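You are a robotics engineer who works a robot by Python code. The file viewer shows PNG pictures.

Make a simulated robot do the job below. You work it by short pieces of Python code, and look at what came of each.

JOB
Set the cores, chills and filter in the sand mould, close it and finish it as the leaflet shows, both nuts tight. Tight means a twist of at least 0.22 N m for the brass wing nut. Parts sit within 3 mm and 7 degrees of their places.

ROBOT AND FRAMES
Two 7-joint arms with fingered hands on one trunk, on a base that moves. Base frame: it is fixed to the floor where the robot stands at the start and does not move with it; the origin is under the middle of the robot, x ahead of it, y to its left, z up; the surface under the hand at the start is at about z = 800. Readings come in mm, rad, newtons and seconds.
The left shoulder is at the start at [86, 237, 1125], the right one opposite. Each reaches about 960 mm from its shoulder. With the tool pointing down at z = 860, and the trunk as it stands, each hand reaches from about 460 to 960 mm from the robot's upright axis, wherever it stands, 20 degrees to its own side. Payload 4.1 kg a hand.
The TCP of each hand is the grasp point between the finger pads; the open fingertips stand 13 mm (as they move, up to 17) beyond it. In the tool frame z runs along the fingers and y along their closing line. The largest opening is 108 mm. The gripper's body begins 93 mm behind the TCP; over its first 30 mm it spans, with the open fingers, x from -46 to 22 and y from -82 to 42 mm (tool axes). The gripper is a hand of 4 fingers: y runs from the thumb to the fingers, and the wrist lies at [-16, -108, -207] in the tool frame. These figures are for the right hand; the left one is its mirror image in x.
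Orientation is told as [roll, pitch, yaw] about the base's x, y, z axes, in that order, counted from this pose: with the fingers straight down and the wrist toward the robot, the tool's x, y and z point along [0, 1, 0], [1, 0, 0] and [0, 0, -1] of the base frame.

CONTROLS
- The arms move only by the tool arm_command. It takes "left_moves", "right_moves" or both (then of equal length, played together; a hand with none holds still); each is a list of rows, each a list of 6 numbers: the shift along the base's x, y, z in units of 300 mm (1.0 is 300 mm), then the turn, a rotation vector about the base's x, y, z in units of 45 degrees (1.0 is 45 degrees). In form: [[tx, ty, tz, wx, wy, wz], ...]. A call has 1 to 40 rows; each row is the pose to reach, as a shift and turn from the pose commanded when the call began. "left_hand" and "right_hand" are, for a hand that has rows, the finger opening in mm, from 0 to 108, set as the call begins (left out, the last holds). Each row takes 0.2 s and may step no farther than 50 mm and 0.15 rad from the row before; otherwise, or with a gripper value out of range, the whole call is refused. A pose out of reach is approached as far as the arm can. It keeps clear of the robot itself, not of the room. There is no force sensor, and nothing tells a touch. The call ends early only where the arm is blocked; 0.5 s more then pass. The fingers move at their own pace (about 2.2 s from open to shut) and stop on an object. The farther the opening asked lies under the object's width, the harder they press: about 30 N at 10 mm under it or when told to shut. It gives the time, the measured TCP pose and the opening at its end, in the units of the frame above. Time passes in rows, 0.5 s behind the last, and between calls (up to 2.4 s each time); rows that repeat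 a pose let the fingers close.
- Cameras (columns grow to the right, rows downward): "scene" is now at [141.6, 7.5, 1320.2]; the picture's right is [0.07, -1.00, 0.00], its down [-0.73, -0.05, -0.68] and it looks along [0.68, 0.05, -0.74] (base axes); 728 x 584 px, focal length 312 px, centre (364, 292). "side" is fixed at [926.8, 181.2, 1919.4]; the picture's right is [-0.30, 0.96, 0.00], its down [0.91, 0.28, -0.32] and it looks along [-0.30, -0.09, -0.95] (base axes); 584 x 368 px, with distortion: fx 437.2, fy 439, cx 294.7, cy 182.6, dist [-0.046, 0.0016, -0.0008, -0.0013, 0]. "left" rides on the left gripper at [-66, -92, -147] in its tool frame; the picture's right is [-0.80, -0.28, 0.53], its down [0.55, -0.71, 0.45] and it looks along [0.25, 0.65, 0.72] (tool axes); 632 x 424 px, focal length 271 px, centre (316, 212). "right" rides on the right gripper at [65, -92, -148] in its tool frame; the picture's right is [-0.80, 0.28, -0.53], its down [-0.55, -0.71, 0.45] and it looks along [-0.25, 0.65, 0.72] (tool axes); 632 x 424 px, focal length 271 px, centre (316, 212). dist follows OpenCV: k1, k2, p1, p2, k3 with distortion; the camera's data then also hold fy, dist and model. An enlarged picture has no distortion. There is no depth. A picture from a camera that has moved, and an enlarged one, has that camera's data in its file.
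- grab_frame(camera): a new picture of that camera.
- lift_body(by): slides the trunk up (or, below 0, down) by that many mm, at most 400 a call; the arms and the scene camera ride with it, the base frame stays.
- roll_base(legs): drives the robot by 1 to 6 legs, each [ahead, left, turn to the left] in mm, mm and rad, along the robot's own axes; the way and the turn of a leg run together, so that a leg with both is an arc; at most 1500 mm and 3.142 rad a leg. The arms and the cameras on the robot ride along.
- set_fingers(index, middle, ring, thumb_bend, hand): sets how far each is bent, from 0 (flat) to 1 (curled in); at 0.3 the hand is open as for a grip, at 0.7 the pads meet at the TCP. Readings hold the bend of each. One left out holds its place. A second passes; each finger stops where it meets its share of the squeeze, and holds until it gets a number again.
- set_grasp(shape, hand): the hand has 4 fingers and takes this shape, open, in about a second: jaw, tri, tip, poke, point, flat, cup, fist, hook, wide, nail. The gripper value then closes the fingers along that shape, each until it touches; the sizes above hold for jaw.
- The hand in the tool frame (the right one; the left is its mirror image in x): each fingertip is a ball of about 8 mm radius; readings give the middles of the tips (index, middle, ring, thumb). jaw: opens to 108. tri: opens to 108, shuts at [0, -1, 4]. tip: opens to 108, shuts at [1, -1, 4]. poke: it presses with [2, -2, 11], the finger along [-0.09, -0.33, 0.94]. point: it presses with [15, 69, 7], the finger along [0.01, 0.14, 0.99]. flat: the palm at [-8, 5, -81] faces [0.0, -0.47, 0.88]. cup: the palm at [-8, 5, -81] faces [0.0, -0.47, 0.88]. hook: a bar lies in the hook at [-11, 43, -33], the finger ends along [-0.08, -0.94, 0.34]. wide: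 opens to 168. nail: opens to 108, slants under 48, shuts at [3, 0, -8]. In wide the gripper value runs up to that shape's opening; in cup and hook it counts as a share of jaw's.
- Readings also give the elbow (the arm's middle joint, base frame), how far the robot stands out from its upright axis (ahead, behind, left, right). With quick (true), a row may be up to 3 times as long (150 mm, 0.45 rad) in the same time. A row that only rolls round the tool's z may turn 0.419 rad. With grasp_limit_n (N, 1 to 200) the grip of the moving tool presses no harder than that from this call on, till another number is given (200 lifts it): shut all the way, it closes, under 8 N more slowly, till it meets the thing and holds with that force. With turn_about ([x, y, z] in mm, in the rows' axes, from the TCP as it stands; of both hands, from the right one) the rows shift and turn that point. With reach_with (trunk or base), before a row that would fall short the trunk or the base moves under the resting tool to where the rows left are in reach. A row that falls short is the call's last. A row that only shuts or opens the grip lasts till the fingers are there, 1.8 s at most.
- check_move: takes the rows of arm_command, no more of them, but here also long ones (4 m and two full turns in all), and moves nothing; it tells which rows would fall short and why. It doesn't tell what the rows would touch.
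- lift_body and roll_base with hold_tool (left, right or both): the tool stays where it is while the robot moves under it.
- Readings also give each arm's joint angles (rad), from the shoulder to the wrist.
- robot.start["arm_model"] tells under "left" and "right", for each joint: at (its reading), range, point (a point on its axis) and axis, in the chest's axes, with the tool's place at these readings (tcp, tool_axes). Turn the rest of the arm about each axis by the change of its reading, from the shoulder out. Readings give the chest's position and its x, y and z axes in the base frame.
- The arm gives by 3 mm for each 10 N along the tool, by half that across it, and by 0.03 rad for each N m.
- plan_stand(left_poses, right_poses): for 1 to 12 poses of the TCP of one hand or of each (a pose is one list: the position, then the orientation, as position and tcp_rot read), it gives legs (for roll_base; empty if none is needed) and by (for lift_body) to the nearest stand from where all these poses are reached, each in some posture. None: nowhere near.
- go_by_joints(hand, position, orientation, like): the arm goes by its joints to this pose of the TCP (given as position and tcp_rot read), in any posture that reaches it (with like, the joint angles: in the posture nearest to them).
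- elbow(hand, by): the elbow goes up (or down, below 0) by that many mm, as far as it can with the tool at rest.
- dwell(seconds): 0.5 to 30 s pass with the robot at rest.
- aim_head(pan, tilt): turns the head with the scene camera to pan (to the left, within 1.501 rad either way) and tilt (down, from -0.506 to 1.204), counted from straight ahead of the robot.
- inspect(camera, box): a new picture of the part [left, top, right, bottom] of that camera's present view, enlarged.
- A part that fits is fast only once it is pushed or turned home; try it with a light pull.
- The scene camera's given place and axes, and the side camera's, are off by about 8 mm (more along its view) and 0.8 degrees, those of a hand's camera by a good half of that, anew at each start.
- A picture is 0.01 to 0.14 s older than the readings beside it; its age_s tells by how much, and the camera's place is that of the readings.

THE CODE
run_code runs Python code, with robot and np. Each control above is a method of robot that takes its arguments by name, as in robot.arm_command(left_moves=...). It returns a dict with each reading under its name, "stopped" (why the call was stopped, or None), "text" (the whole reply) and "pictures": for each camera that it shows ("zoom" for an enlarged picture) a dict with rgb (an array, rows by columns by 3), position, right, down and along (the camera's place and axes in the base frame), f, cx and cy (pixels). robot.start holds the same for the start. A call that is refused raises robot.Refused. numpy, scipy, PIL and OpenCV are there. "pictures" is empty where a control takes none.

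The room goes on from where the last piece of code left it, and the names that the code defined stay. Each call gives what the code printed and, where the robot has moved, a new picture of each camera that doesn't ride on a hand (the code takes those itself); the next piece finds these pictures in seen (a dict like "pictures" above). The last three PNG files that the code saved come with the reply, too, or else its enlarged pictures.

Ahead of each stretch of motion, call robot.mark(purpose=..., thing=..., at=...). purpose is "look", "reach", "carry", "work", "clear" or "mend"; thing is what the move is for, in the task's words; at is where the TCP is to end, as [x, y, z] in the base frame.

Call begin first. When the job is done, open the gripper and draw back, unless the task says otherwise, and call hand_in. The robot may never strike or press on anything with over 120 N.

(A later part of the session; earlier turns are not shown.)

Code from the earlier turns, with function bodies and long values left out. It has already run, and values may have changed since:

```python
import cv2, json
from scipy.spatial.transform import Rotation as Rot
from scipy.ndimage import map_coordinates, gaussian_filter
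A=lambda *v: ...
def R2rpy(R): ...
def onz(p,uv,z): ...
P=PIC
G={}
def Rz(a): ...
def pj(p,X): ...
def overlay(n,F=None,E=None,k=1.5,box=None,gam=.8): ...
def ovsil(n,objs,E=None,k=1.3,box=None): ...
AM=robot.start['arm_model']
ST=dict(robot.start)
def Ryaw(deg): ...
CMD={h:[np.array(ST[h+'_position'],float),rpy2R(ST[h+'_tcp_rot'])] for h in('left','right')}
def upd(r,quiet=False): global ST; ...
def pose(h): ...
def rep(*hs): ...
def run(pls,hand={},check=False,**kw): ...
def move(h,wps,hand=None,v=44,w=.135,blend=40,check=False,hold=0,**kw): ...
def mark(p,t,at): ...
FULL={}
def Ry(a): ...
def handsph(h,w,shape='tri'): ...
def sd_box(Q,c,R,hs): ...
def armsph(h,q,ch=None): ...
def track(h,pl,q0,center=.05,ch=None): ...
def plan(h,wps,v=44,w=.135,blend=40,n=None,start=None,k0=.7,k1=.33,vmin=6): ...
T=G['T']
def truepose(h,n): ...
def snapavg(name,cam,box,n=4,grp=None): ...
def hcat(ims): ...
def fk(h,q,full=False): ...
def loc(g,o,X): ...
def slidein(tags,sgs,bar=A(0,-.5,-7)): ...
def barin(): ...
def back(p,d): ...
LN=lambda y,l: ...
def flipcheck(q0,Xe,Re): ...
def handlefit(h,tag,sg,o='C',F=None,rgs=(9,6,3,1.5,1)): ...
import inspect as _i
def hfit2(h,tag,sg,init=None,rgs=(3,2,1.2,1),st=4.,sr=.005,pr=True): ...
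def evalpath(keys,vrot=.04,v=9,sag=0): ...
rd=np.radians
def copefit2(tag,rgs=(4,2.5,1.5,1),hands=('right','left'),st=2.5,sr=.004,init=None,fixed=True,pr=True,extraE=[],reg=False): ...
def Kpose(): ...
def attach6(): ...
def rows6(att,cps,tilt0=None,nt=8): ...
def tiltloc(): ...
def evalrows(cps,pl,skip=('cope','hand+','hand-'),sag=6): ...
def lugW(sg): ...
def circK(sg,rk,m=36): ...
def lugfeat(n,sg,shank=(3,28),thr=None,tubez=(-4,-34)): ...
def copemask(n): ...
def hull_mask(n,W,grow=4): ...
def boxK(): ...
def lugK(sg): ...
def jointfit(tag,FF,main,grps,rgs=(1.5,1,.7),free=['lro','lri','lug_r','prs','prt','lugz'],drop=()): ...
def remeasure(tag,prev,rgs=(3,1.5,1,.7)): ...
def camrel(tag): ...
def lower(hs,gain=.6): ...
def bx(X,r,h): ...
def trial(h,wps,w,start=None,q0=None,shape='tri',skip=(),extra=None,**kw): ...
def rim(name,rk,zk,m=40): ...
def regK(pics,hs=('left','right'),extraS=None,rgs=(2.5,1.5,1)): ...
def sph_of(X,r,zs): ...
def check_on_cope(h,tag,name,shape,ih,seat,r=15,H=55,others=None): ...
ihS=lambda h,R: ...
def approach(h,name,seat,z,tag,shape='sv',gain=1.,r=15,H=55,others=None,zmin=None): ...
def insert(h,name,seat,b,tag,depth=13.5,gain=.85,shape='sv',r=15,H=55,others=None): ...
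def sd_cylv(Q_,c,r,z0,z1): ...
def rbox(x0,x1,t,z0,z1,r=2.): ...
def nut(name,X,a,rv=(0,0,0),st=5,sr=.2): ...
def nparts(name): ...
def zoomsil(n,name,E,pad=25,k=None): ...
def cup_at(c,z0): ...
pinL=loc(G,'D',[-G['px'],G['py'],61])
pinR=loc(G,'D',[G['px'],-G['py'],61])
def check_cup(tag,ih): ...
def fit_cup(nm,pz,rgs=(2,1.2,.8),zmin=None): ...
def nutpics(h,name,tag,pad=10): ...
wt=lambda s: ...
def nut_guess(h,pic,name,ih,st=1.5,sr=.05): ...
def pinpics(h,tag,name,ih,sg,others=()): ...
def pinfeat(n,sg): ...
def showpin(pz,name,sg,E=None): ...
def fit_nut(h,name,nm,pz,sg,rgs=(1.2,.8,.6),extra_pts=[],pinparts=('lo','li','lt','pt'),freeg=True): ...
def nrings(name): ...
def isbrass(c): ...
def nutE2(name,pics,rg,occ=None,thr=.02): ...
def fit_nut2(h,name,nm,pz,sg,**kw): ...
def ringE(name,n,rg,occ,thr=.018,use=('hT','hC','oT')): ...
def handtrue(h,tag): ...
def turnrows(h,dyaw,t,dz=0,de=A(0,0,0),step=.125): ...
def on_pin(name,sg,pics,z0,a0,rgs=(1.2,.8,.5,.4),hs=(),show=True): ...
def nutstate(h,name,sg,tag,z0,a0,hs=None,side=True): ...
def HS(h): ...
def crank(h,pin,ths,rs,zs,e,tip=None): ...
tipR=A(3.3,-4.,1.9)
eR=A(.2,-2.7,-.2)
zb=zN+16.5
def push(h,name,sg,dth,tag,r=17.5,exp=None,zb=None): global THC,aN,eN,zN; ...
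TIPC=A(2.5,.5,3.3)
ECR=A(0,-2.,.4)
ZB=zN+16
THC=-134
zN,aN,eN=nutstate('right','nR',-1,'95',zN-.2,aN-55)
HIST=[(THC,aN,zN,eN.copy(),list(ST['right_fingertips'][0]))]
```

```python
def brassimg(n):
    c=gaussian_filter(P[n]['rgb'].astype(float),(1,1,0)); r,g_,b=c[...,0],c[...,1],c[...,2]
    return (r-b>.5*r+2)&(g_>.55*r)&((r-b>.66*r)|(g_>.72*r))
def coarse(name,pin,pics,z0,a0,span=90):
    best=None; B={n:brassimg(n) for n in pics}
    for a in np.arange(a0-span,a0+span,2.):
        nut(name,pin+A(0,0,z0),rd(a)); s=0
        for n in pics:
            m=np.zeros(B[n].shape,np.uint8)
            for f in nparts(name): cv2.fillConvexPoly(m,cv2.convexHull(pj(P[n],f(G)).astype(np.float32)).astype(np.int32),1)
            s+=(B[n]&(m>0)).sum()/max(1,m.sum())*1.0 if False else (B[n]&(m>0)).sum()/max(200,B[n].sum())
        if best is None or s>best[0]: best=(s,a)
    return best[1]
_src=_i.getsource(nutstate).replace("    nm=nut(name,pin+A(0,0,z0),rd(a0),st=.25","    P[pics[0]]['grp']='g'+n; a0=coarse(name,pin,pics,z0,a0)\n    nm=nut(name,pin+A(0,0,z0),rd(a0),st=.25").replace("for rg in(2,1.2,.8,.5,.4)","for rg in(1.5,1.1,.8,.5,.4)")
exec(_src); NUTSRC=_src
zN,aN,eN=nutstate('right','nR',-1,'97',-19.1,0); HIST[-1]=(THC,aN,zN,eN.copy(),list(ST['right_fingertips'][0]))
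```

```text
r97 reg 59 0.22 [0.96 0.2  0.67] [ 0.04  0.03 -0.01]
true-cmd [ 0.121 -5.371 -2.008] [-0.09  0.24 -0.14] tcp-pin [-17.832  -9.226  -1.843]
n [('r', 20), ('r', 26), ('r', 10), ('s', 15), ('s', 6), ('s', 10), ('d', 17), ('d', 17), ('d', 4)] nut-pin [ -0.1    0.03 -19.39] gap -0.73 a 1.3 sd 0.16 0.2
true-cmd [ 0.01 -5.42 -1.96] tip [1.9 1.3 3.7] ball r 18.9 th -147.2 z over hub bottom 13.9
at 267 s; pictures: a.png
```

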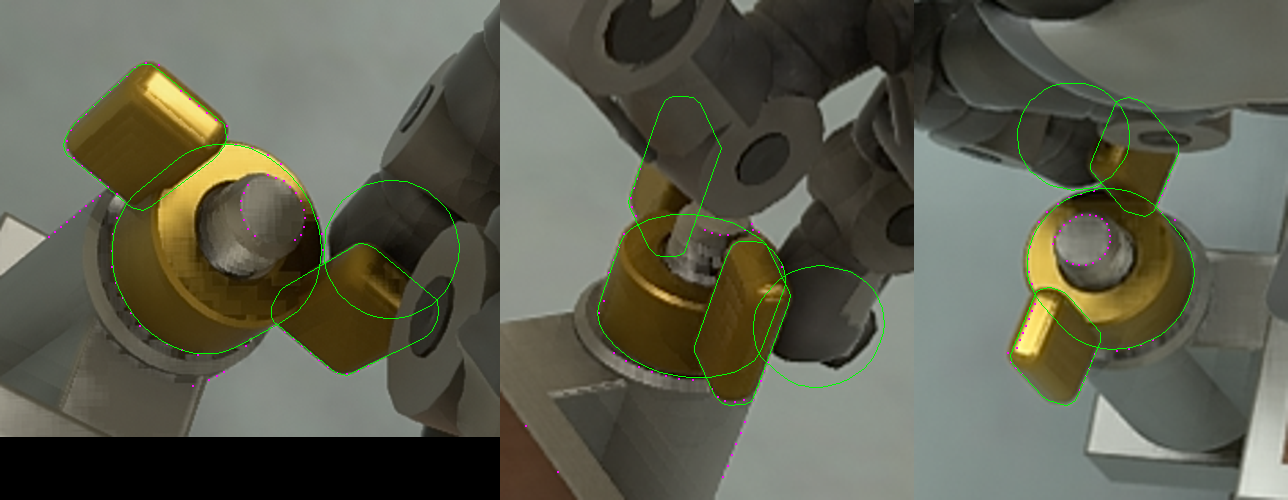

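```python
ECR=A(0,-3.,0); push('right','nR',-1,30,'98',r=16.5,exp=25)
```

```text
r98 reg 60 0.21 [ 1.75 -0.29  0.81] [0.03 0.05 0.01]
true-cmd [ 0.076 -5.56  -1.261] [-0.09  0.24 -0.29] tcp-pin [-18.77    0.079  -0.696]
n [('r', 18), ('r', 30), ('r', 12), ('s', 12), ('s', 4), ('s', 7), ('d', 16), ('d', 21), ('d', 9)] nut-pin [  0.03   0.21 -19.1 ] gap -0.44 a -29.9 sd 0.15 0.23
true-cmd [ 0.05 -5.58 -1.19] tip [1.9 1.3 3.7] ball r 16.7 th -176.9 z over hub bottom 14.8
-134 26.5 -19.03 [-0.9 -2.6  2.4] [1.6, 3.7, 4.5]
-159.0 1.3 -19.39 [ 0.  -5.4 -2. ] [1.9, 1.3, 3.7]
-189.0 -29.9 -19.1 [ 0.  -5.6 -1.2] [1.9, 1.3, 3.7]
t=268.8 right pos [ 673.3 -229.7  933.4] rpy° [ -0.23   0.   -80.27] err [ 1.342 -3.987 -1.855] [-0.04  0.23 -0.27] w 0.0 
   q [1.499, 0.822, -1.593, 1.698, 1.241, -1.773, 2.524] tips [[1.9, 1.3, 3.7], [-8.7, -4.1, -51.0], [-27.1, -8.8, -59.4], [6.0, -3.1, -44.3]] chest [-2.9, 50.6, 1182.9]
at 269 s; pictures: scene, side, a.png
```

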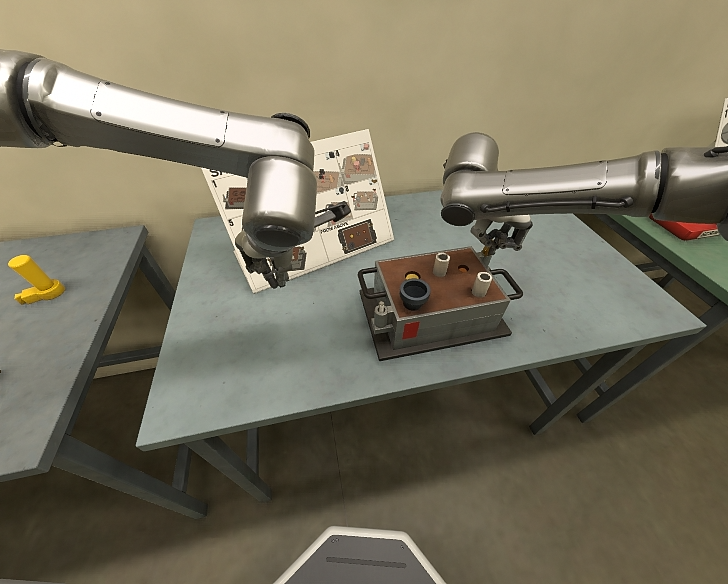

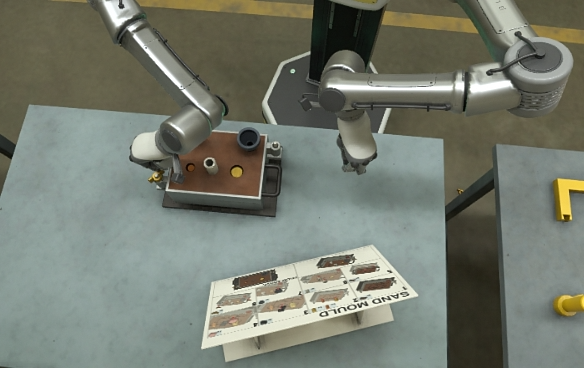

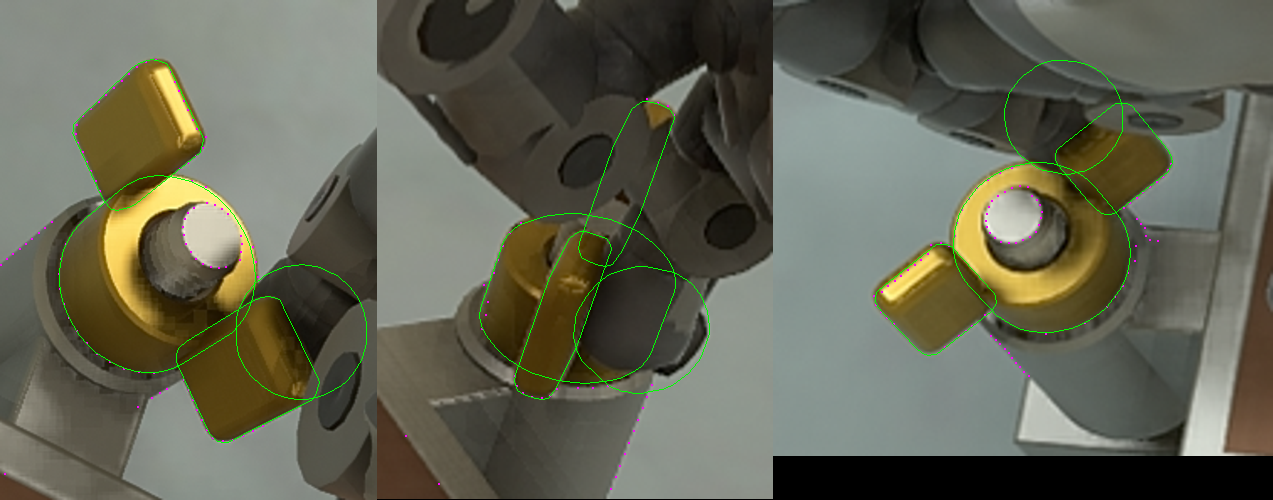

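```python
th_=np.linspace(0,2*np.pi,72,endpoint=False)
def lugrings(sg): return [lambda g:loc(g,'K',np.c_[-g['px']*sg+g['lro']*np.cos(th_),g['py']*sg+g['lro']*np.sin(th_),np.full(72,g['lugz'])])]
def seam(pics,name,sg,k=4):
    pin=pinR if sg<0 else pinL; ims=[]; raw=[]
    for m in pics:
        q=pj(P[m],np.array([pin+A(a,b,c) for a in(-12,12) for b in(-12,12) for c in(-22,-14)])); H,W=P[m]['rgb'].shape[:2]; box=tuple(int(v) for v in(*np.maximum(q.min(0)-5,0),*np.minimum(q.max(0)+5,[W,H]))); kk=500/max(box[2]-box[0],box[3]-box[1])
        ims.append(overlay(m,lugrings(sg)+[rim(name,'nr',lambda g:.7,72)],None,k=kk,box=box,gam=.7)); raw.append(overlay(m,None,None,k=kk,box=box,gam=.7))
    hcat(ims).save('a.png'); hcat(raw).save('b.png')
seam(['r98z','s98z','d98z'],'nR',-1)
```

```text
at 269 s; pictures: a.png, b.png
```

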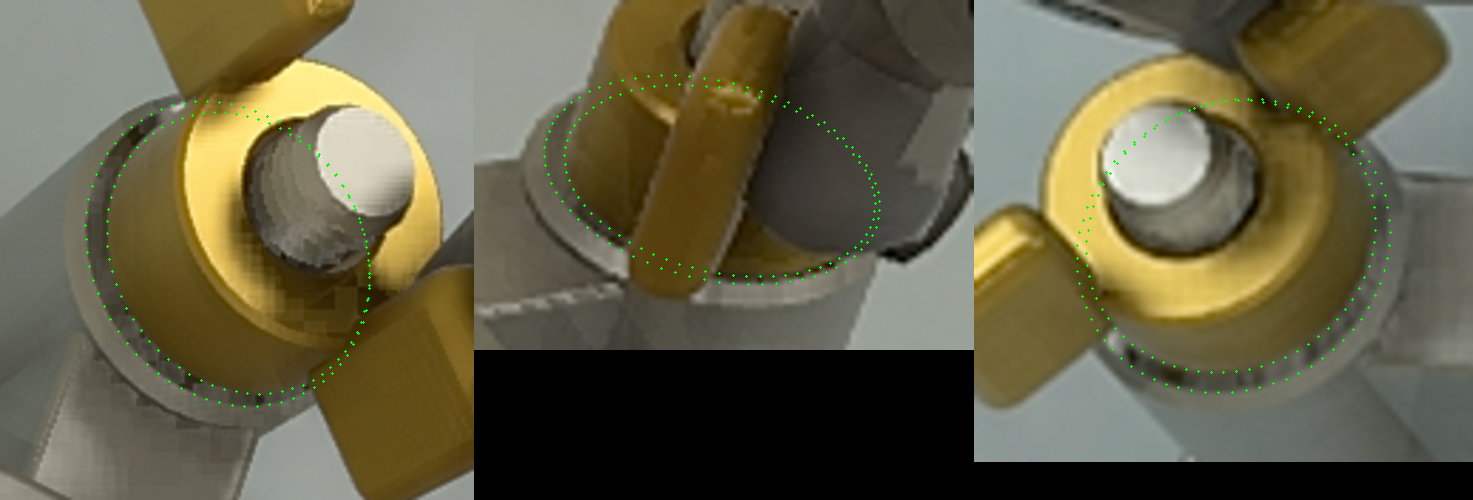

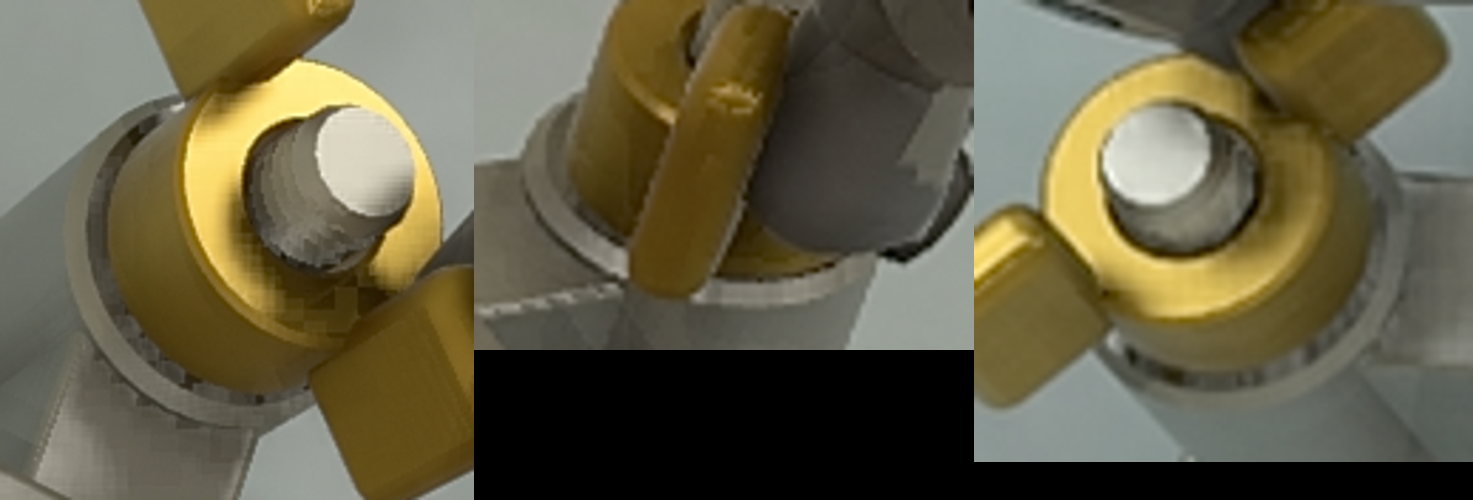

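```python
ECR=A(0,-4.,-.5); push('right','nR',-1,35,'99',r=17,exp=28)
```

```text
r99 reg 62 0.28 [ 2.14 -0.58 -0.1 ] [ 0.05  0.05 -0.01]
true-cmd [-2.542 -9.451  0.072] [-0.24  0.34 -0.32] tcp-pin [-17.319   6.417   1.138]
n [('r', 17), ('r', 31), ('r', 10), ('s', 16), ('s', 8), ('d', 12), ('d', 20), ('d', 6)] nut-pin [  0.04   0.14 -19.38] gap -0.71 a -37.2 sd 0.15 0.25
true-cmd [-2.48 -9.46  0.09] tip [1.6 7.4 4.4] ball r 14.5 th -177.5 z over hub bottom 16.1
-134 26.5 -19.03 [-0.9 -2.6  2.4] [1.6, 3.7, 4.5]
-159.0 1.3 -19.39 [ 0.  -5.4 -2. ] [1.9, 1.3, 3.7]
-189.0 -29.9 -19.1 [ 0.  -5.6 -1.2] [1.9, 1.3, 3.7]
-224.0 -37.2 -19.38 [-2.5 -9.5  0.1] [1.6, 7.4, 4.4]
t=270.1 right pos [ 674.7 -223.6  934.2] rpy° [ -0.34  -0.11 -80.33] err [-1.327 -8.115 -1.555] [-0.17  0.32 -0.33] w 0.0 
   q [1.503, 0.801, -1.59, 1.682, 1.248, -1.784, 2.525] tips [[1.6, 7.4, 4.4], [-8.7, -4.1, -51.0], [-27.1, -8.8, -59.4], [6.0, -3.1, -44.3]] chest [-3.5, 51.5, 1183.0]
at 270 s; pictures: scene, side, a.png
```

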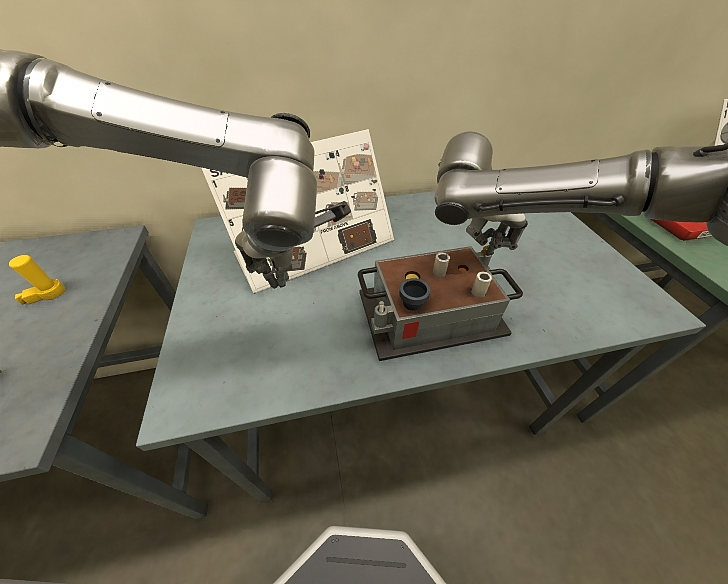

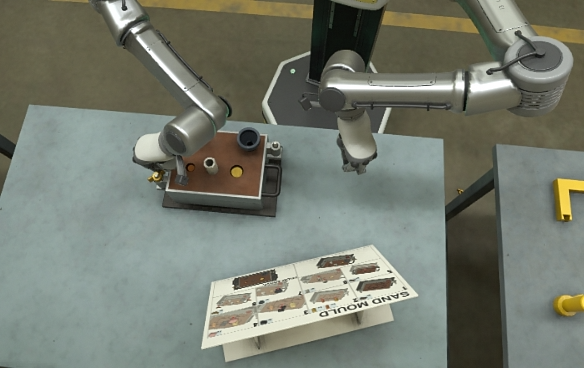

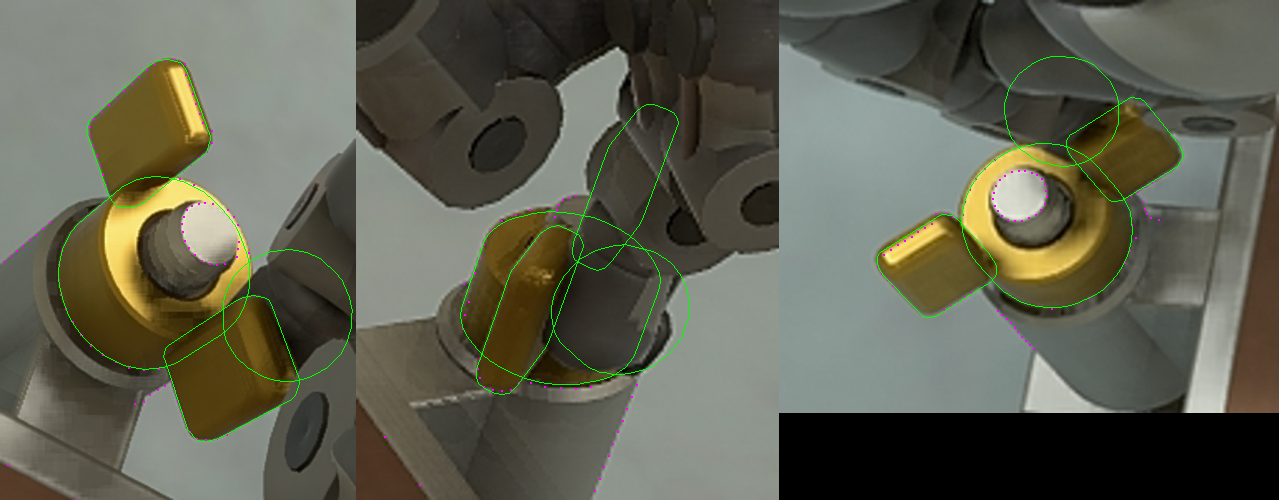

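```python
Xl,Rl=truepose('right','r99'); tipl=A(*ST['right_fingertips'][0]); bl=Xl+Rl@tipl-pinR; readl=pose('right')[0].copy()
upd(robot.set_fingers(index=.6,hand='right')); rep('right'); print(ST['right_bend'])
zN,aN,eN=nutstate('right','nR',-1,'100',-19.3,-37)
Xu,Ru=truepose('right','r100'); d=Xu-Xl; print('spring-back',d,'by reading',pose('right')[0]-readl,np.degrees(Rot.from_matrix(Ru@Rl.T).as_rotvec()))
F=d[:2]/.15; print('F',F,'ball',bl,'torque Nm',(bl[0]*F[1]-bl[1]*F[0])/1000)
```

```text
t=271.4 right pos [ 671.1 -218.7  936.2] rpy° [ -0.8   0.  -80.5] err [-4.927 -3.215  0.445] [-0.14  0.79 -0.5 ] w 38.9 
   q [1.503, 0.792, -1.587, 1.676, 1.258, -1.791, 2.525] tips [[4.1, 13.3, 7.0], [-8.7, -4.1, -51.0], [-27.1, -8.8, -59.4], [6.0, -3.1, -44.3]] chest [-4.9, 52.4, 1183.1]
[0.6, 0.93, 0.95, 1.0]
r100 reg 61 0.32 [ 2.51  0.38 -0.12] [0.01 0.06 0.03]
true-cmd [-7.099 -4.04   1.838] [-0.19  0.8  -0.54] tcp-pin [-21.876  11.828   2.904]
n [('r', 16), ('r', 31), ('r', 7), ('s', 11), ('s', 7), ('d', 11), ('d', 20), ('d', 6)] nut-pin [ -0.06  -0.02 -19.74] gap -1.08 a -38.6 sd 0.15 0.25
true-cmd [-7.1  -4.07  1.81] tip [ 4.1 13.3  7. ] ball r 15.8 th -177.6 z over hub bottom 15.6
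spring-back [-4.619  5.39   1.725] by reading [-3.6  4.9  2. ] [ 0.053  0.444 -0.248]
F [-30.796  35.932] ball [-14.462  -0.636  -3.241] torque Nm -0.5392551085403258
at 271 s; pictures: scene, side, a.png
```

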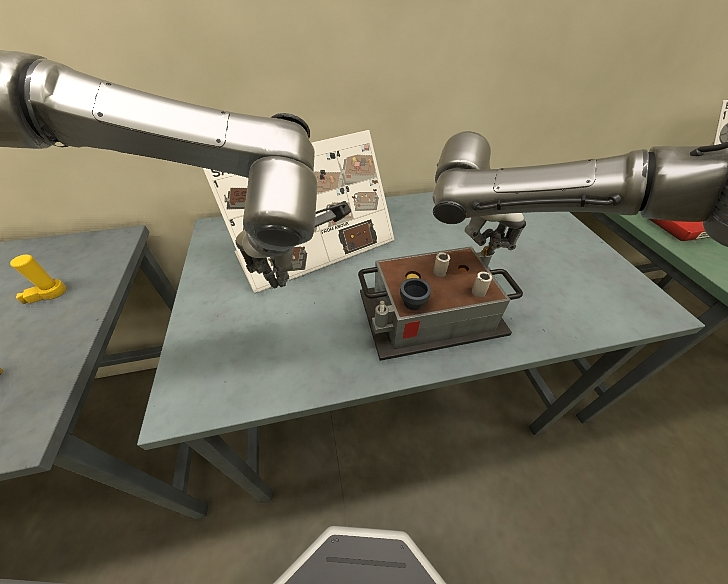

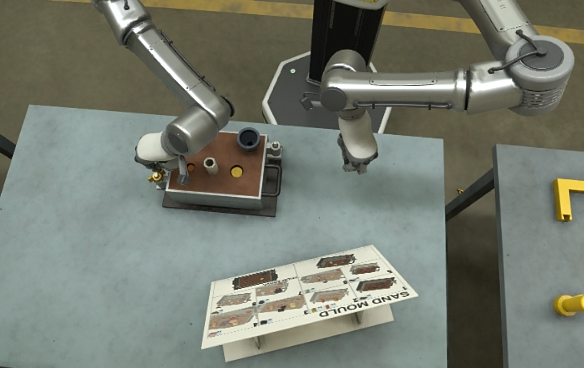

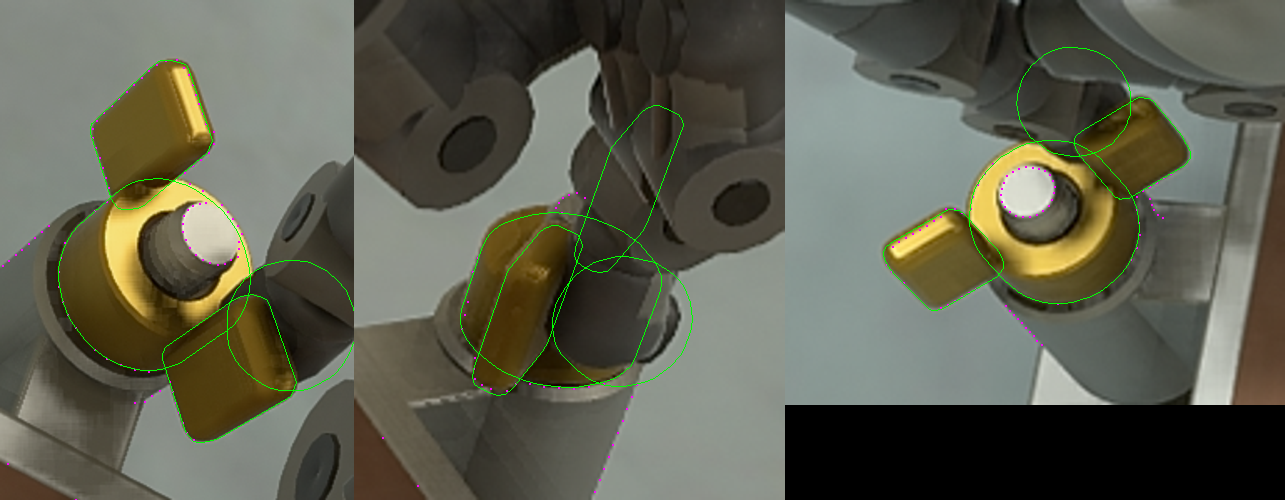

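```python
X0,R0=CMD['right']; run({'right':[(X0+A(-7,-1.5,0),R0),(X0+A(-14.5,-3,0),R0)]}); rep('right'); print(ST['right_bend'])
zN,aN,eN=nutstate('right','nR',-1,'101',-19.3,-38)
```

```text
t=272.2 right pos [ 663.3 -220.1  935. ] rpy° [ -0.11   0.   -79.98] err [ 1.773 -1.615 -0.755] [-0.02  0.11  0.02] w 43.1 
   q [1.496, 0.826, -1.583, 1.744, 1.246, -1.792, 2.559] tips [[5.1, 22.0, 8.4], [-8.7, -4.1, -51.0], [-27.1, -8.8, -59.4], [6.0, -3.1, -44.3]] chest [-2.2, 52.9, 1182.4]
[0.54, 0.93, 0.95, 1.0]
r101 reg 63 0.26 [1.27 0.24 0.22] [0.03 0.03 0.  ]
true-cmd [ 0.634 -2.262 -0.257] [-0.07  0.12  0.01] tcp-pin [-28.644  10.605   0.808]
n [('r', 16), ('r', 31), ('r', 19), ('s', 9), ('s', 8), ('d', 20), ('d', 21), ('d', 29)] nut-pin [ -0.1    0.02 -19.55] gap -0.89 a -38.5 sd 0.15 0.2
true-cmd [ 0.7  -2.23 -0.12] tip [ 5.1 22.   8.4] ball r 22.2 th -152.8 z over hub bottom 12.1
at 272 s; pictures: scene, side, a.png
```

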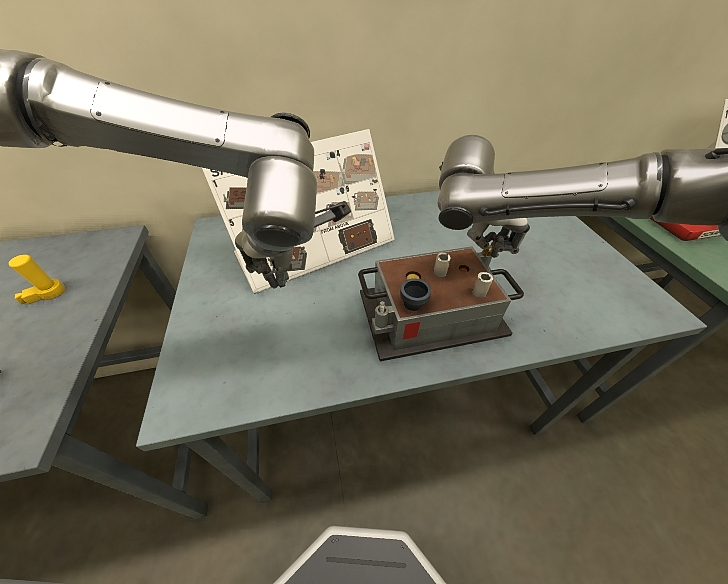

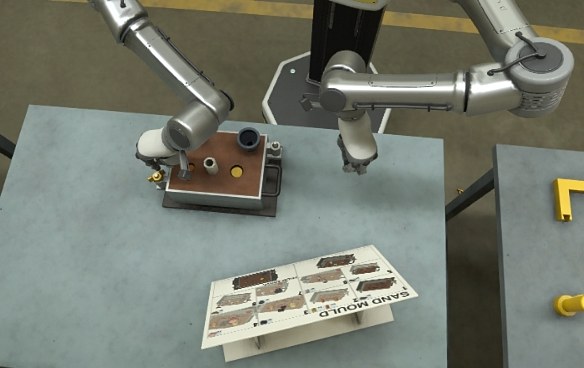

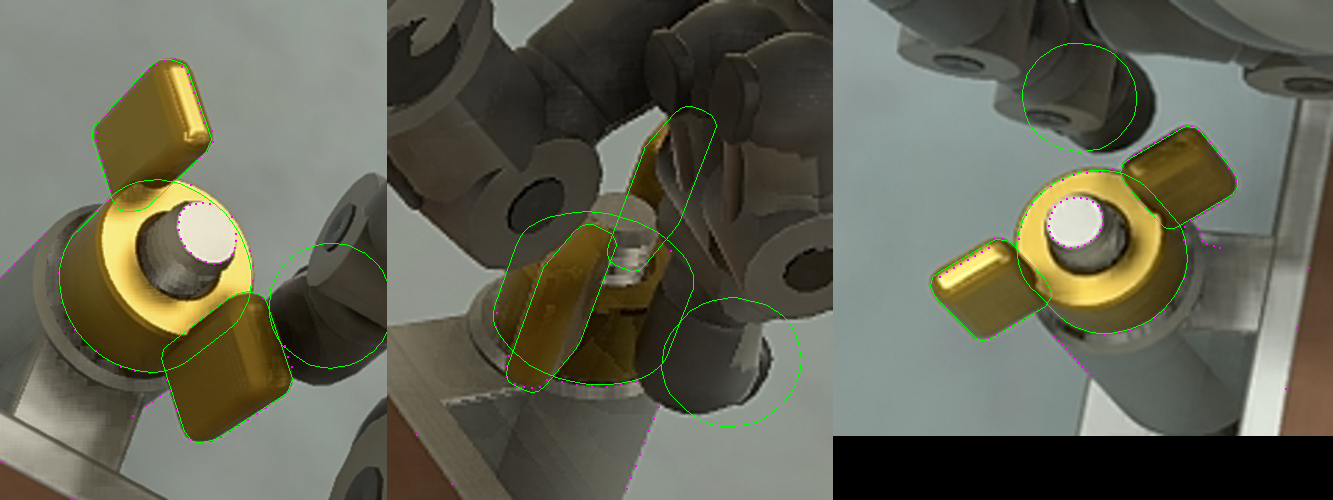

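```python
X0,R0=CMD['right']; wd=A(np.cos(rd(aN+180)),np.sin(rd(aN+180)),0); nd=A(wd[1],-wd[0],0); print(wd,nd)
E0=eN.copy()
run({'right':[(X0+wd*4+nd*2+A(0,0,1.5),R0),(X0+wd*5.5+nd*6+A(0,0,2),R0),(X0+wd*5.5+nd*10+A(0,0,2),R0),(X0+wd*5.5+nd*14+A(0,0,2),R0),(X0+wd*5.5+nd*17+A(0,0,2),R0)]}); rep('right'); print(ST['right_bend'])
zN,aN,eN=nutstate('right','nR',-1,'102',-19.3,-40); print('deflection along push',(E0-eN)@nd,'along wing',(E0-eN)@wd)
```

```text
[-0.782  0.623  0.   ] [0.623 0.782 0.   ]
t=273.8 right pos [ 668.6 -202.2  937.4] rpy° [ -0.11   0.06 -80.27] err [ 0.782 -0.438 -0.355] [ 0.04  0.12 -0.27] w 55.6 
   q [1.504, 0.782, -1.573, 1.707, 1.258, -1.812, 2.564] tips [[10.5, 44.6, 7.5], [-8.7, -4.1, -51.0], [-27.1, -8.8, -59.4], [6.0, -3.1, -44.3]] chest [-2.7, 53.2, 1182.4]
[0.39, 0.93, 0.95, 1.0]
r102 reg 51 0.32 [1.06 0.41 1.13] [0.04 0.01 0.03]
true-cmd [-0.367 -1.5   -0.726] [-0.    0.09 -0.28] tcp-pin [-23.353  28.09    2.34 ]
n [('r', 11), ('r', 31), ('r', 26), ('s', 20), ('s', 7), ('d', 8), ('d', 21), ('d', 27)] nut-pin [ -0.05   0.05 -19.54] gap -0.87 a -38.3 sd 0.14 0.2
true-cmd [-0.26 -1.46 -0.61] tip [10.5 44.6  7.5] ball r 15.0 th -110.8 z over hub bottom 14.4
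deflection along push -0.003342302168824336 along wing -1.2403708401112432
at 274 s; pictures: scene, side, a.png
```

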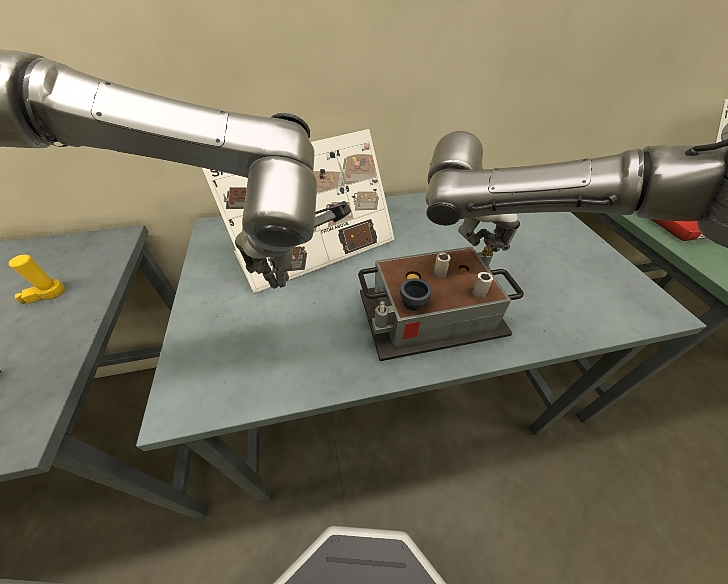

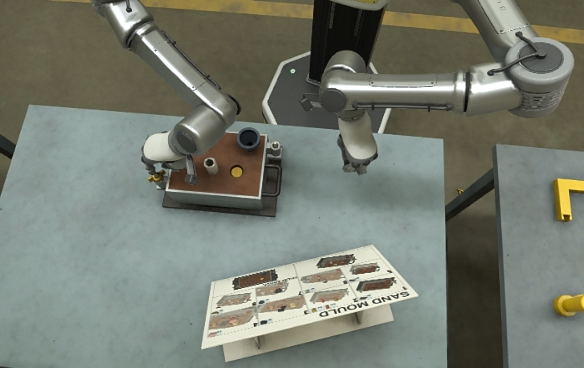

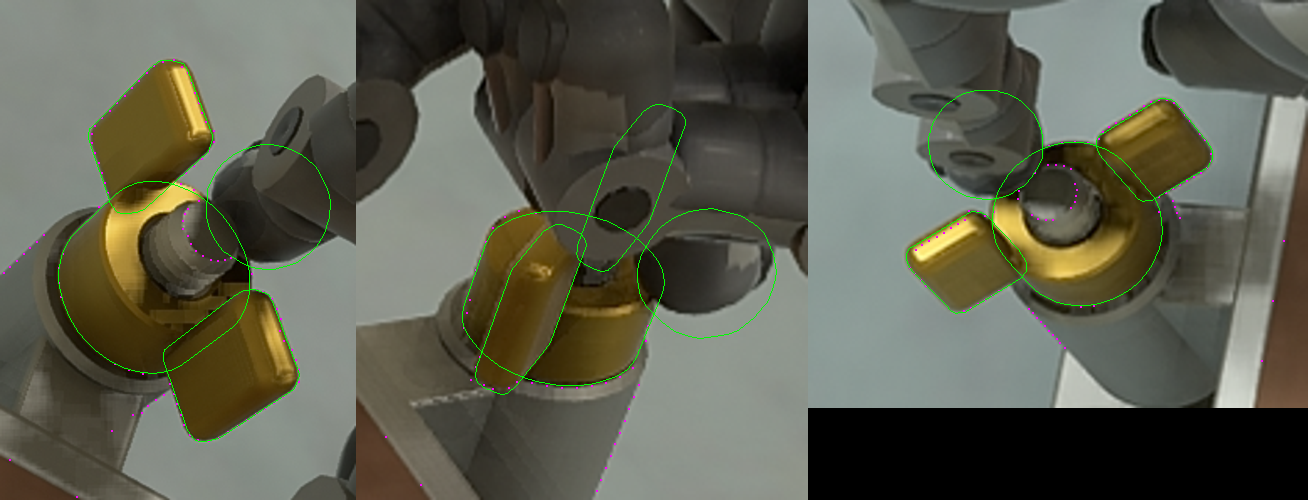

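```python
X0,R0=CMD['right']; mark('clear','right brass wing nut',X0+A(0,0,60)); move('right',[(X0+A(0,0,30),None),(X0+A(-6,-12,70),None)],v=22,blend=10); rep('right')
p=P['s80f']
for k,uv,z in(('left table foot a',(412,1033),0),('b',(397,1038),0),('our foot a',(543,998),0),('our foot b',(527,1005),0),('our corner',(277,893),T),('right foot',(1068,870),0)): print(k,onz(p,A(*uv)/2,z))
for z in (740,760,780,802): print(z,onz(p,A(85,933)/2,z),onz(p,A(291,455)/2,z),onz(P['d80f'],A(494,148),z))
FULL['side']=snapavg('d103f','side',None,3); overlay('d103f',None,k=2.5,gam=.7).save('a.png')
print(ST['text'][-700:]); print(robot.start['text'][:100]); print(robot.start['stands out'],robot.start['chest position'],robot.start['left_position'],robot.start['right_position'],robot.start['left_joint angles'])
```

```text
t=275.6 right pos [ 663.  -215.1 1007.9] rpy° [ -0.17   0.   -80.04] err [ 1.182 -1.338  0.145] [-0.03  0.17 -0.04] w 58.5 
   q [1.681, 0.86, -1.651, 1.763, 1.401, -1.785, 2.536] tips [[12.6, 49.9, 6.2], [-8.7, -4.1, -51.0], [-27.1, -8.8, -59.4], [6.0, -3.1, -44.3]] chest [-3.3, 51.9, 1183.8]
left table foot a [316.675 620.327   0.   ]
b [309.243 644.774   0.   ]
our foot a [370.734 394.427   0.   ]
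our foot b [359.7   421.844   0.   ]
our corner [314.837 437.447 802.065]
right foot [ 601.95 -667.63    0.  ]
740 [298.408 639.335 740.   ] [1041.026  806.092  740.   ] [264.468 599.078 740.   ]
760 [293.575 620.758 760.   ] [1012.929  782.292  760.   ] [275.7   592.031 760.   ]
780 [288.742 602.181 780.   ] [984.833 758.491 780.   ] [286.932 584.984 780.   ]
802 [283.425 581.747 802.   ] [953.926 732.31  802.   ] [299.288 577.233 802.   ]
63.0, -215.1, 1007.9]
right_tcp_rot: [-0.003, 0.0, -1.397]
right_gripper_width: 58.5
right_shape: fingers
right_bend: [0.37, 0.93, 0.95, 1.0]
right_fingertips: [[12.6, 49.9, 6.2], [-8.7, -4.1, -51.0], [-27.1, -8.8, -59.4], [6.0, -3.1, -44.3]]
right_joint angles: [1.681, 0.86, -1.651, 1.763, 1.401, -1.785, 2.536]
right_elbow: [397.5, -363.6, 1291.9]
right joints allow a turn about the tool's z of: [0.698, -5.061]
trunk travel left (down, up): [-692.0, 248.0]
robot x, y, heading: [-6.3, 55.1, -0.056]
stands out: [742.0, 289.0, 497.0, 468.0]
chest position: [-3.3, 51.9, 1183.8]
chest axes: [[0.9983, -0.0579, -0.0048], [0.0579, 0.9983, 0.0], [0.0048, -0.0003, 1.0]]
head pan, tilt: [0.073, 0.824]
clock: 0.0
left_position: [554.2, 337.8, 1098.0]
left_tcp_rot: [-0.001, 0.001, -0.001]
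left_gripper_
[639.0, 289.0, 652.0, 488.0] [4.9, 0.9, 1118.7] [554.2, 337.8, 1098.0] [556.4, -77.3, 1105.9] [0.85, 1.257, -0.195, 2.292, 1.285, -1.803, 0.984]
at 276 s; pictures: scene, side, a.png
```

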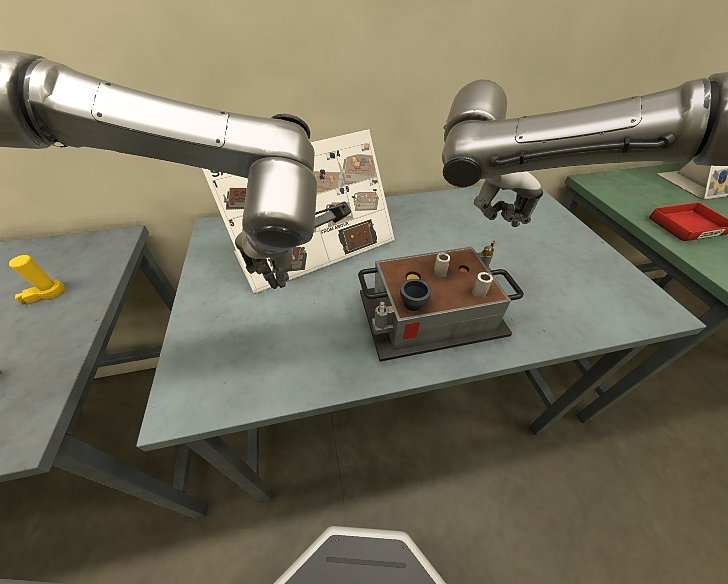

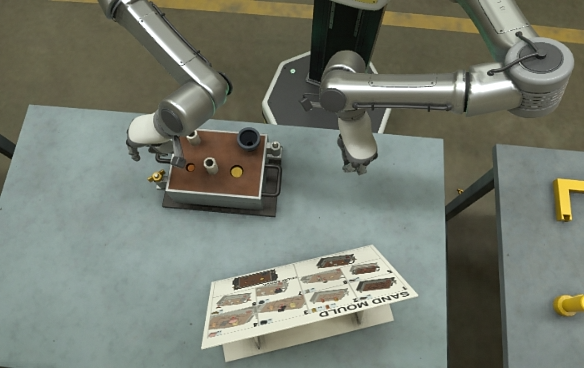

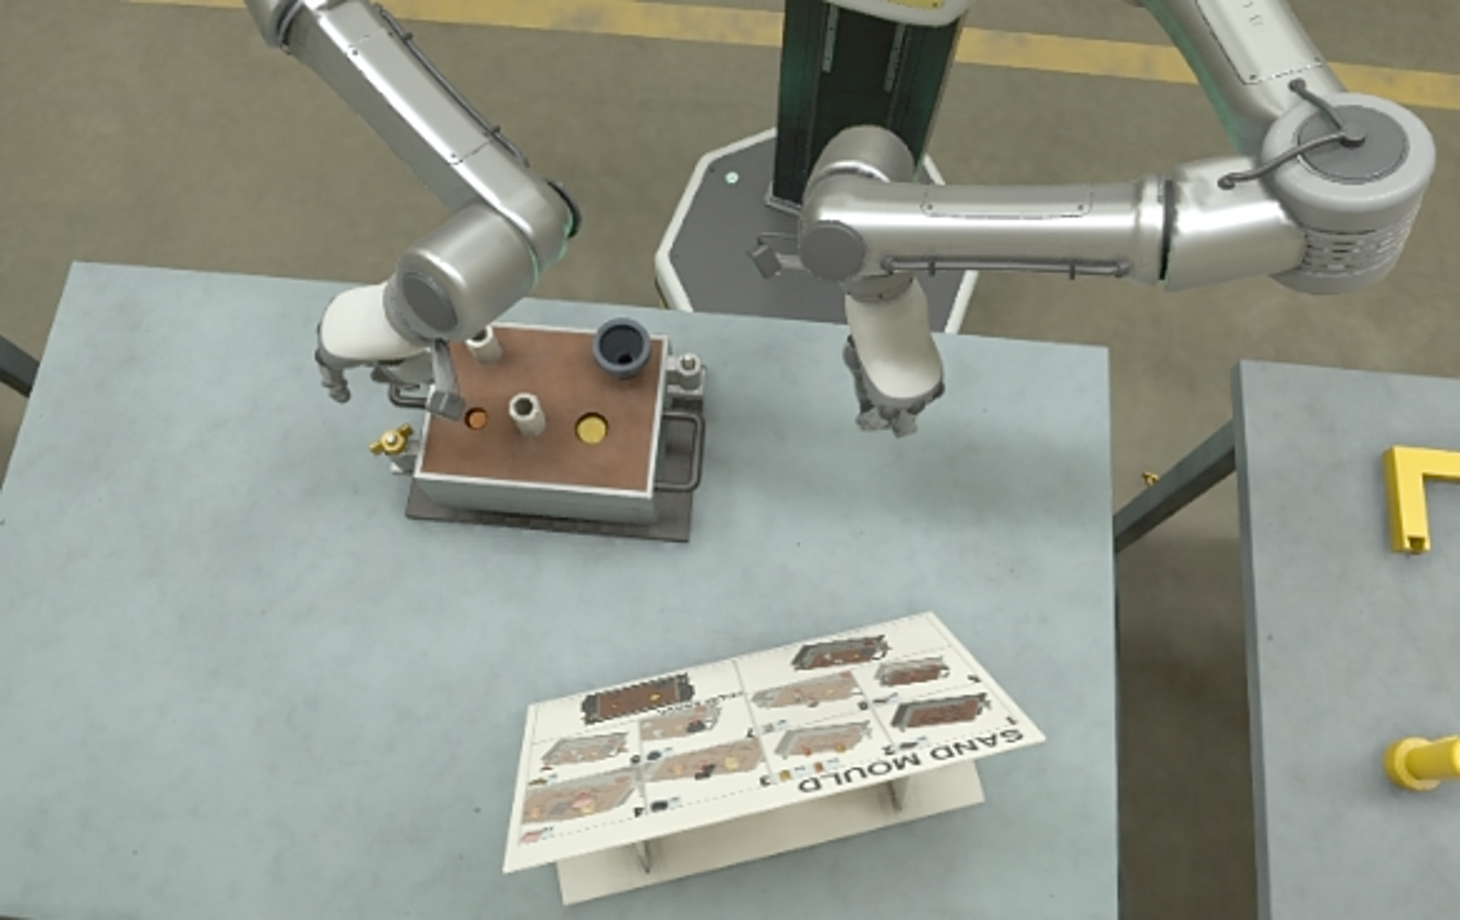

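```python
nut('nL',A(116.6,753.1,0),rd(77)); 
im=ovsil('d80',nparts('nL'),None,k=6,box=(240,150,340,230)); im.save('a.png')
for y in(-13,167): print(robot.plan_stand(left_poses=[[117,768,20,0,0,rd(y)],[117,768,150,0,0,rd(y)]])['text'][:300])
```

```text
legs: [[0.0, 150.0, 0.0]]
by: -600.0
legs: [[0.0, 75.0, 0.0]]
by: -600.0
at 276 s; pictures: scene, side, a.png
```

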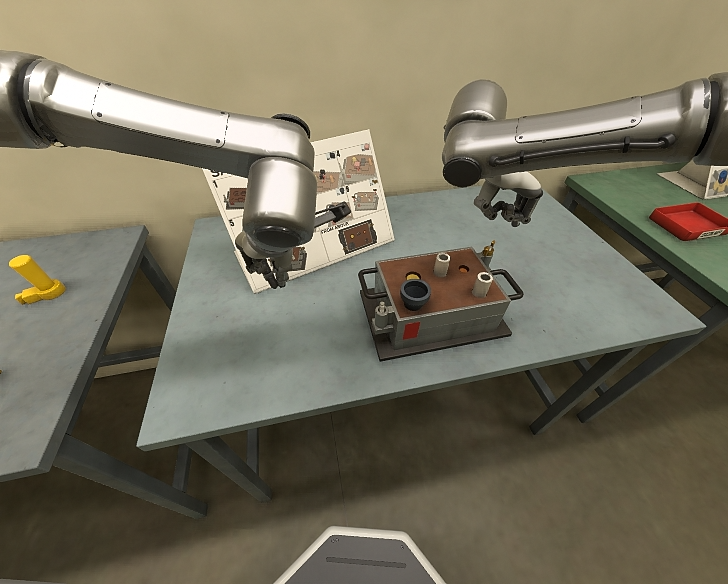

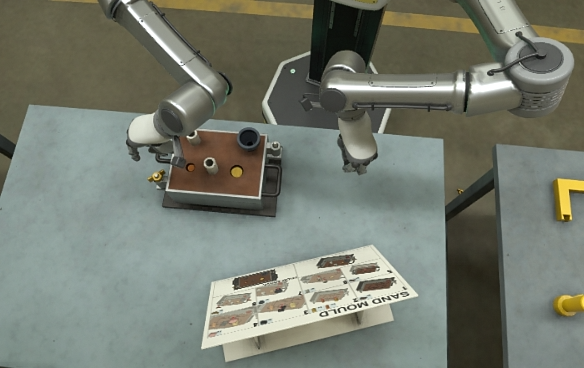

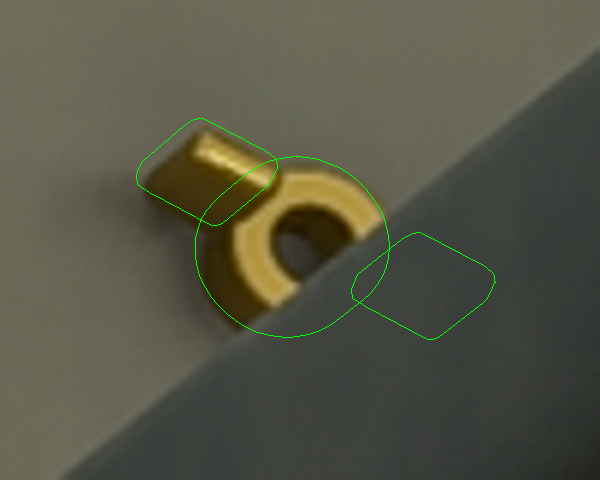

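```python
Rt=Rz(rd(11.8)); 
def tabbox(c0,along,L,z0,z1,dep=720,inset=0): 
    cen=A(*c0,0)+Rt@A(dep/2,along*L/2,0)+A(0,0,(z0+z1)/2); return lambda Q_:sd_box(Q_,cen,Rt,A(dep/2-inset,L/2-inset,(z1-z0)/2))
ROOM={'tab':tabbox((312,432),-1,1140,T-110,T),'tabL':tabbox((286,580),1,1300,T-110,T),'floor':lambda Q_:Q_[:,2],
 'leg1':lambda Q_:sd_box(Q_,A(385,410,350),Rt,A(25,25,350)),'leg2':lambda Q_:sd_box(Q_,A(333,636,350),Rt,A(25,25,350)),
 'rail':lambda Q_:sd_box(Q_,A(333,636,180)+Rt@A(320,0,0),Rt,A(320,20,25))}
def chs(bx,by,th,z): return (A(bx,by,z)+Rz(rd(th))@A(3.5,-2.5,0),Rz(rd(th))@Ry(.005))
def bodysph(h,q,ch,w=40,shape='tri'):
    x,r=fk(h,q); c_,C_=ch; X=c_+C_@x; R=C_@r; S=handsph(h,w,shape); return np.vstack([np.c_[S[:,:3]@R.T+X,S[:,3]],armsph(h,q,ch)])
def roomclear(S,skip=()): return {k:round(float((f(S[:,:3])-S[:,3]).min())) for k,f in ROOM.items() if k not in skip}
def mn(ds): return {k:min(d[k] for d in ds) for k in ds[0]}
qL0=A(*ST['left_joint angles']); qR0=A(*ST['right_joint angles']); NF=A(117.4,753.6,0)
def stand_eval(bx,by,th,dz,psi,verbose=True,qL=None,qR=None):
    z=1185+dz; sw=mn([roomclear(np.vstack([bodysph('left',qL0 if qL is None else qL,chs(bx,by,th,zz)),bodysph('right',qR0 if qR is None else qR,chs(bx,by,th,zz))]),('floor',)) for zz in np.linspace(1185,z,12)])
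    ch=chs(bx,by,th,z); x,r=fk('left',qL0 if qL is None else qL); st=(ch[0]+ch[1]@x,ch[1]@r); R=Ryaw(psi); g=NF+R@A(16.5,0,0)+A(0,0,20)
    y0=np.degrees(R2rpy(st[1])[2]); mid=((st[0]+g)/2+A(0,0,60),Ryaw((y0+psi)/2))
    pl=plan('left',[mid,(g+A(0,0,90),R),(g,R)],start=st); qs,es=track('left',pl,qL0 if qL is None else qL,ch=ch); rg=np.array(AM['left']['range']); mg=np.minimum(qs-rg[:,0],rg[:,1]-qs).min(0)
    cl=mn([roomclear(bodysph('left',q,ch,30,'tip'),('floor',)) for q in qs]); base=min(np.linalg.norm(bodysph('left',q,ch,30,'tip')[:,:2]-A(bx,by),axis=1)[bodysph('left',q,ch,30,'tip')[:,2]<330].min(initial=999) for q in qs)
    print((bx,by,th,dz,psi),'sweep',min(sw.values()),min(sw,key=sw.get),'err',es.max().round(1),'q',qs[-1].round(2),'marg',mg.min().round(2),int(mg.argmin())+1,'|j6|min',abs(qs[:,5]).min().round(2),'path',min(cl.values()),min(cl,key=cl.get),'base',round(base))
for args in[(-426,663,-20,-560,-13),(-426,663,-20,-650,-13),(-380,600,-22,-560,-13),(-380,420,-20,-650,167),(-400,480,-20,-650,167),(-400,480,-20,-690,167),(-480,560,-10,-650,-13),(-520,520,0,-690,-13),(-450,700,-15,-600,-13)]: stand_eval(*args)
```

```text
(-426, 663, -20, -560, -13) sweep 49 tabL err 69.4 q [ 0.03  0.72 -0.49  1.76 -2.81  0.93 -2.34] marg 0.05 5 |j6|min 0.93 path 40 tabL base 434
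(-426, 663, -20, -650, -13) sweep 49 tabL err 10.0 q [ 0.25  1.01 -0.73  1.99 -2.81  1.09 -2.02] marg 0.05 5 |j6|min 1.09 path 55 tabL base 438
(-380, 600, -22, -560, -13) sweep 12 tabL err 26.7 q [-0.31  0.58 -0.12  1.84 -2.81  0.84 -2.72] marg 0.05 5 |j6|min 0.84 path 6 tabL base 407
(-380, 420, -20, -650, 167) sweep 54 tabL err 0.0 q [ 0.86  1.26 -1.72  1.41 -1.27  1.27  0.29] marg 0.4 6 |j6|min 1.27 path 2 leg2 base 518
(-400, 480, -20, -650, 167) sweep 61 tabL err 0.0 q [ 0.94  1.15 -1.74  1.37 -1.23  1.3   0.36] marg 0.41 6 |j6|min 1.3 path 5 leg2 base 518
(-400, 480, -20, -690, 167) sweep 61 tabL err 0.0 q [ 1.    1.22 -1.76  1.46 -1.22  1.33  0.4 ] marg 0.4 6 |j6|min 1.33 path 5 leg2 base 518
(-480, 560, -10, -650, -13) sweep 97 tab err 0.0 q [ 0.51  1.08 -0.96  1.71 -2.59  0.78 -2.19] marg 0.27 5 |j6|min 0.78 path 161 leg2 base 507
(-520, 520, 0, -690, -13) sweep 88 tab err 0.0 q [ 1.13  0.99 -1.63  1.51 -2.36  0.53 -2.07] marg 0.47 4 |j6|min 0.53 path 166 leg2 base 527
(-450, 700, -15, -600, -13) sweep 74 tab err 22.1 q [ 0.86  0.89 -1.51  1.74 -2.81  0.96 -1.52] marg 0.05 5 |j6|min 0.96 path 74 tabL base 457
at 276 s; pictures: none, as the robot has not moved
```

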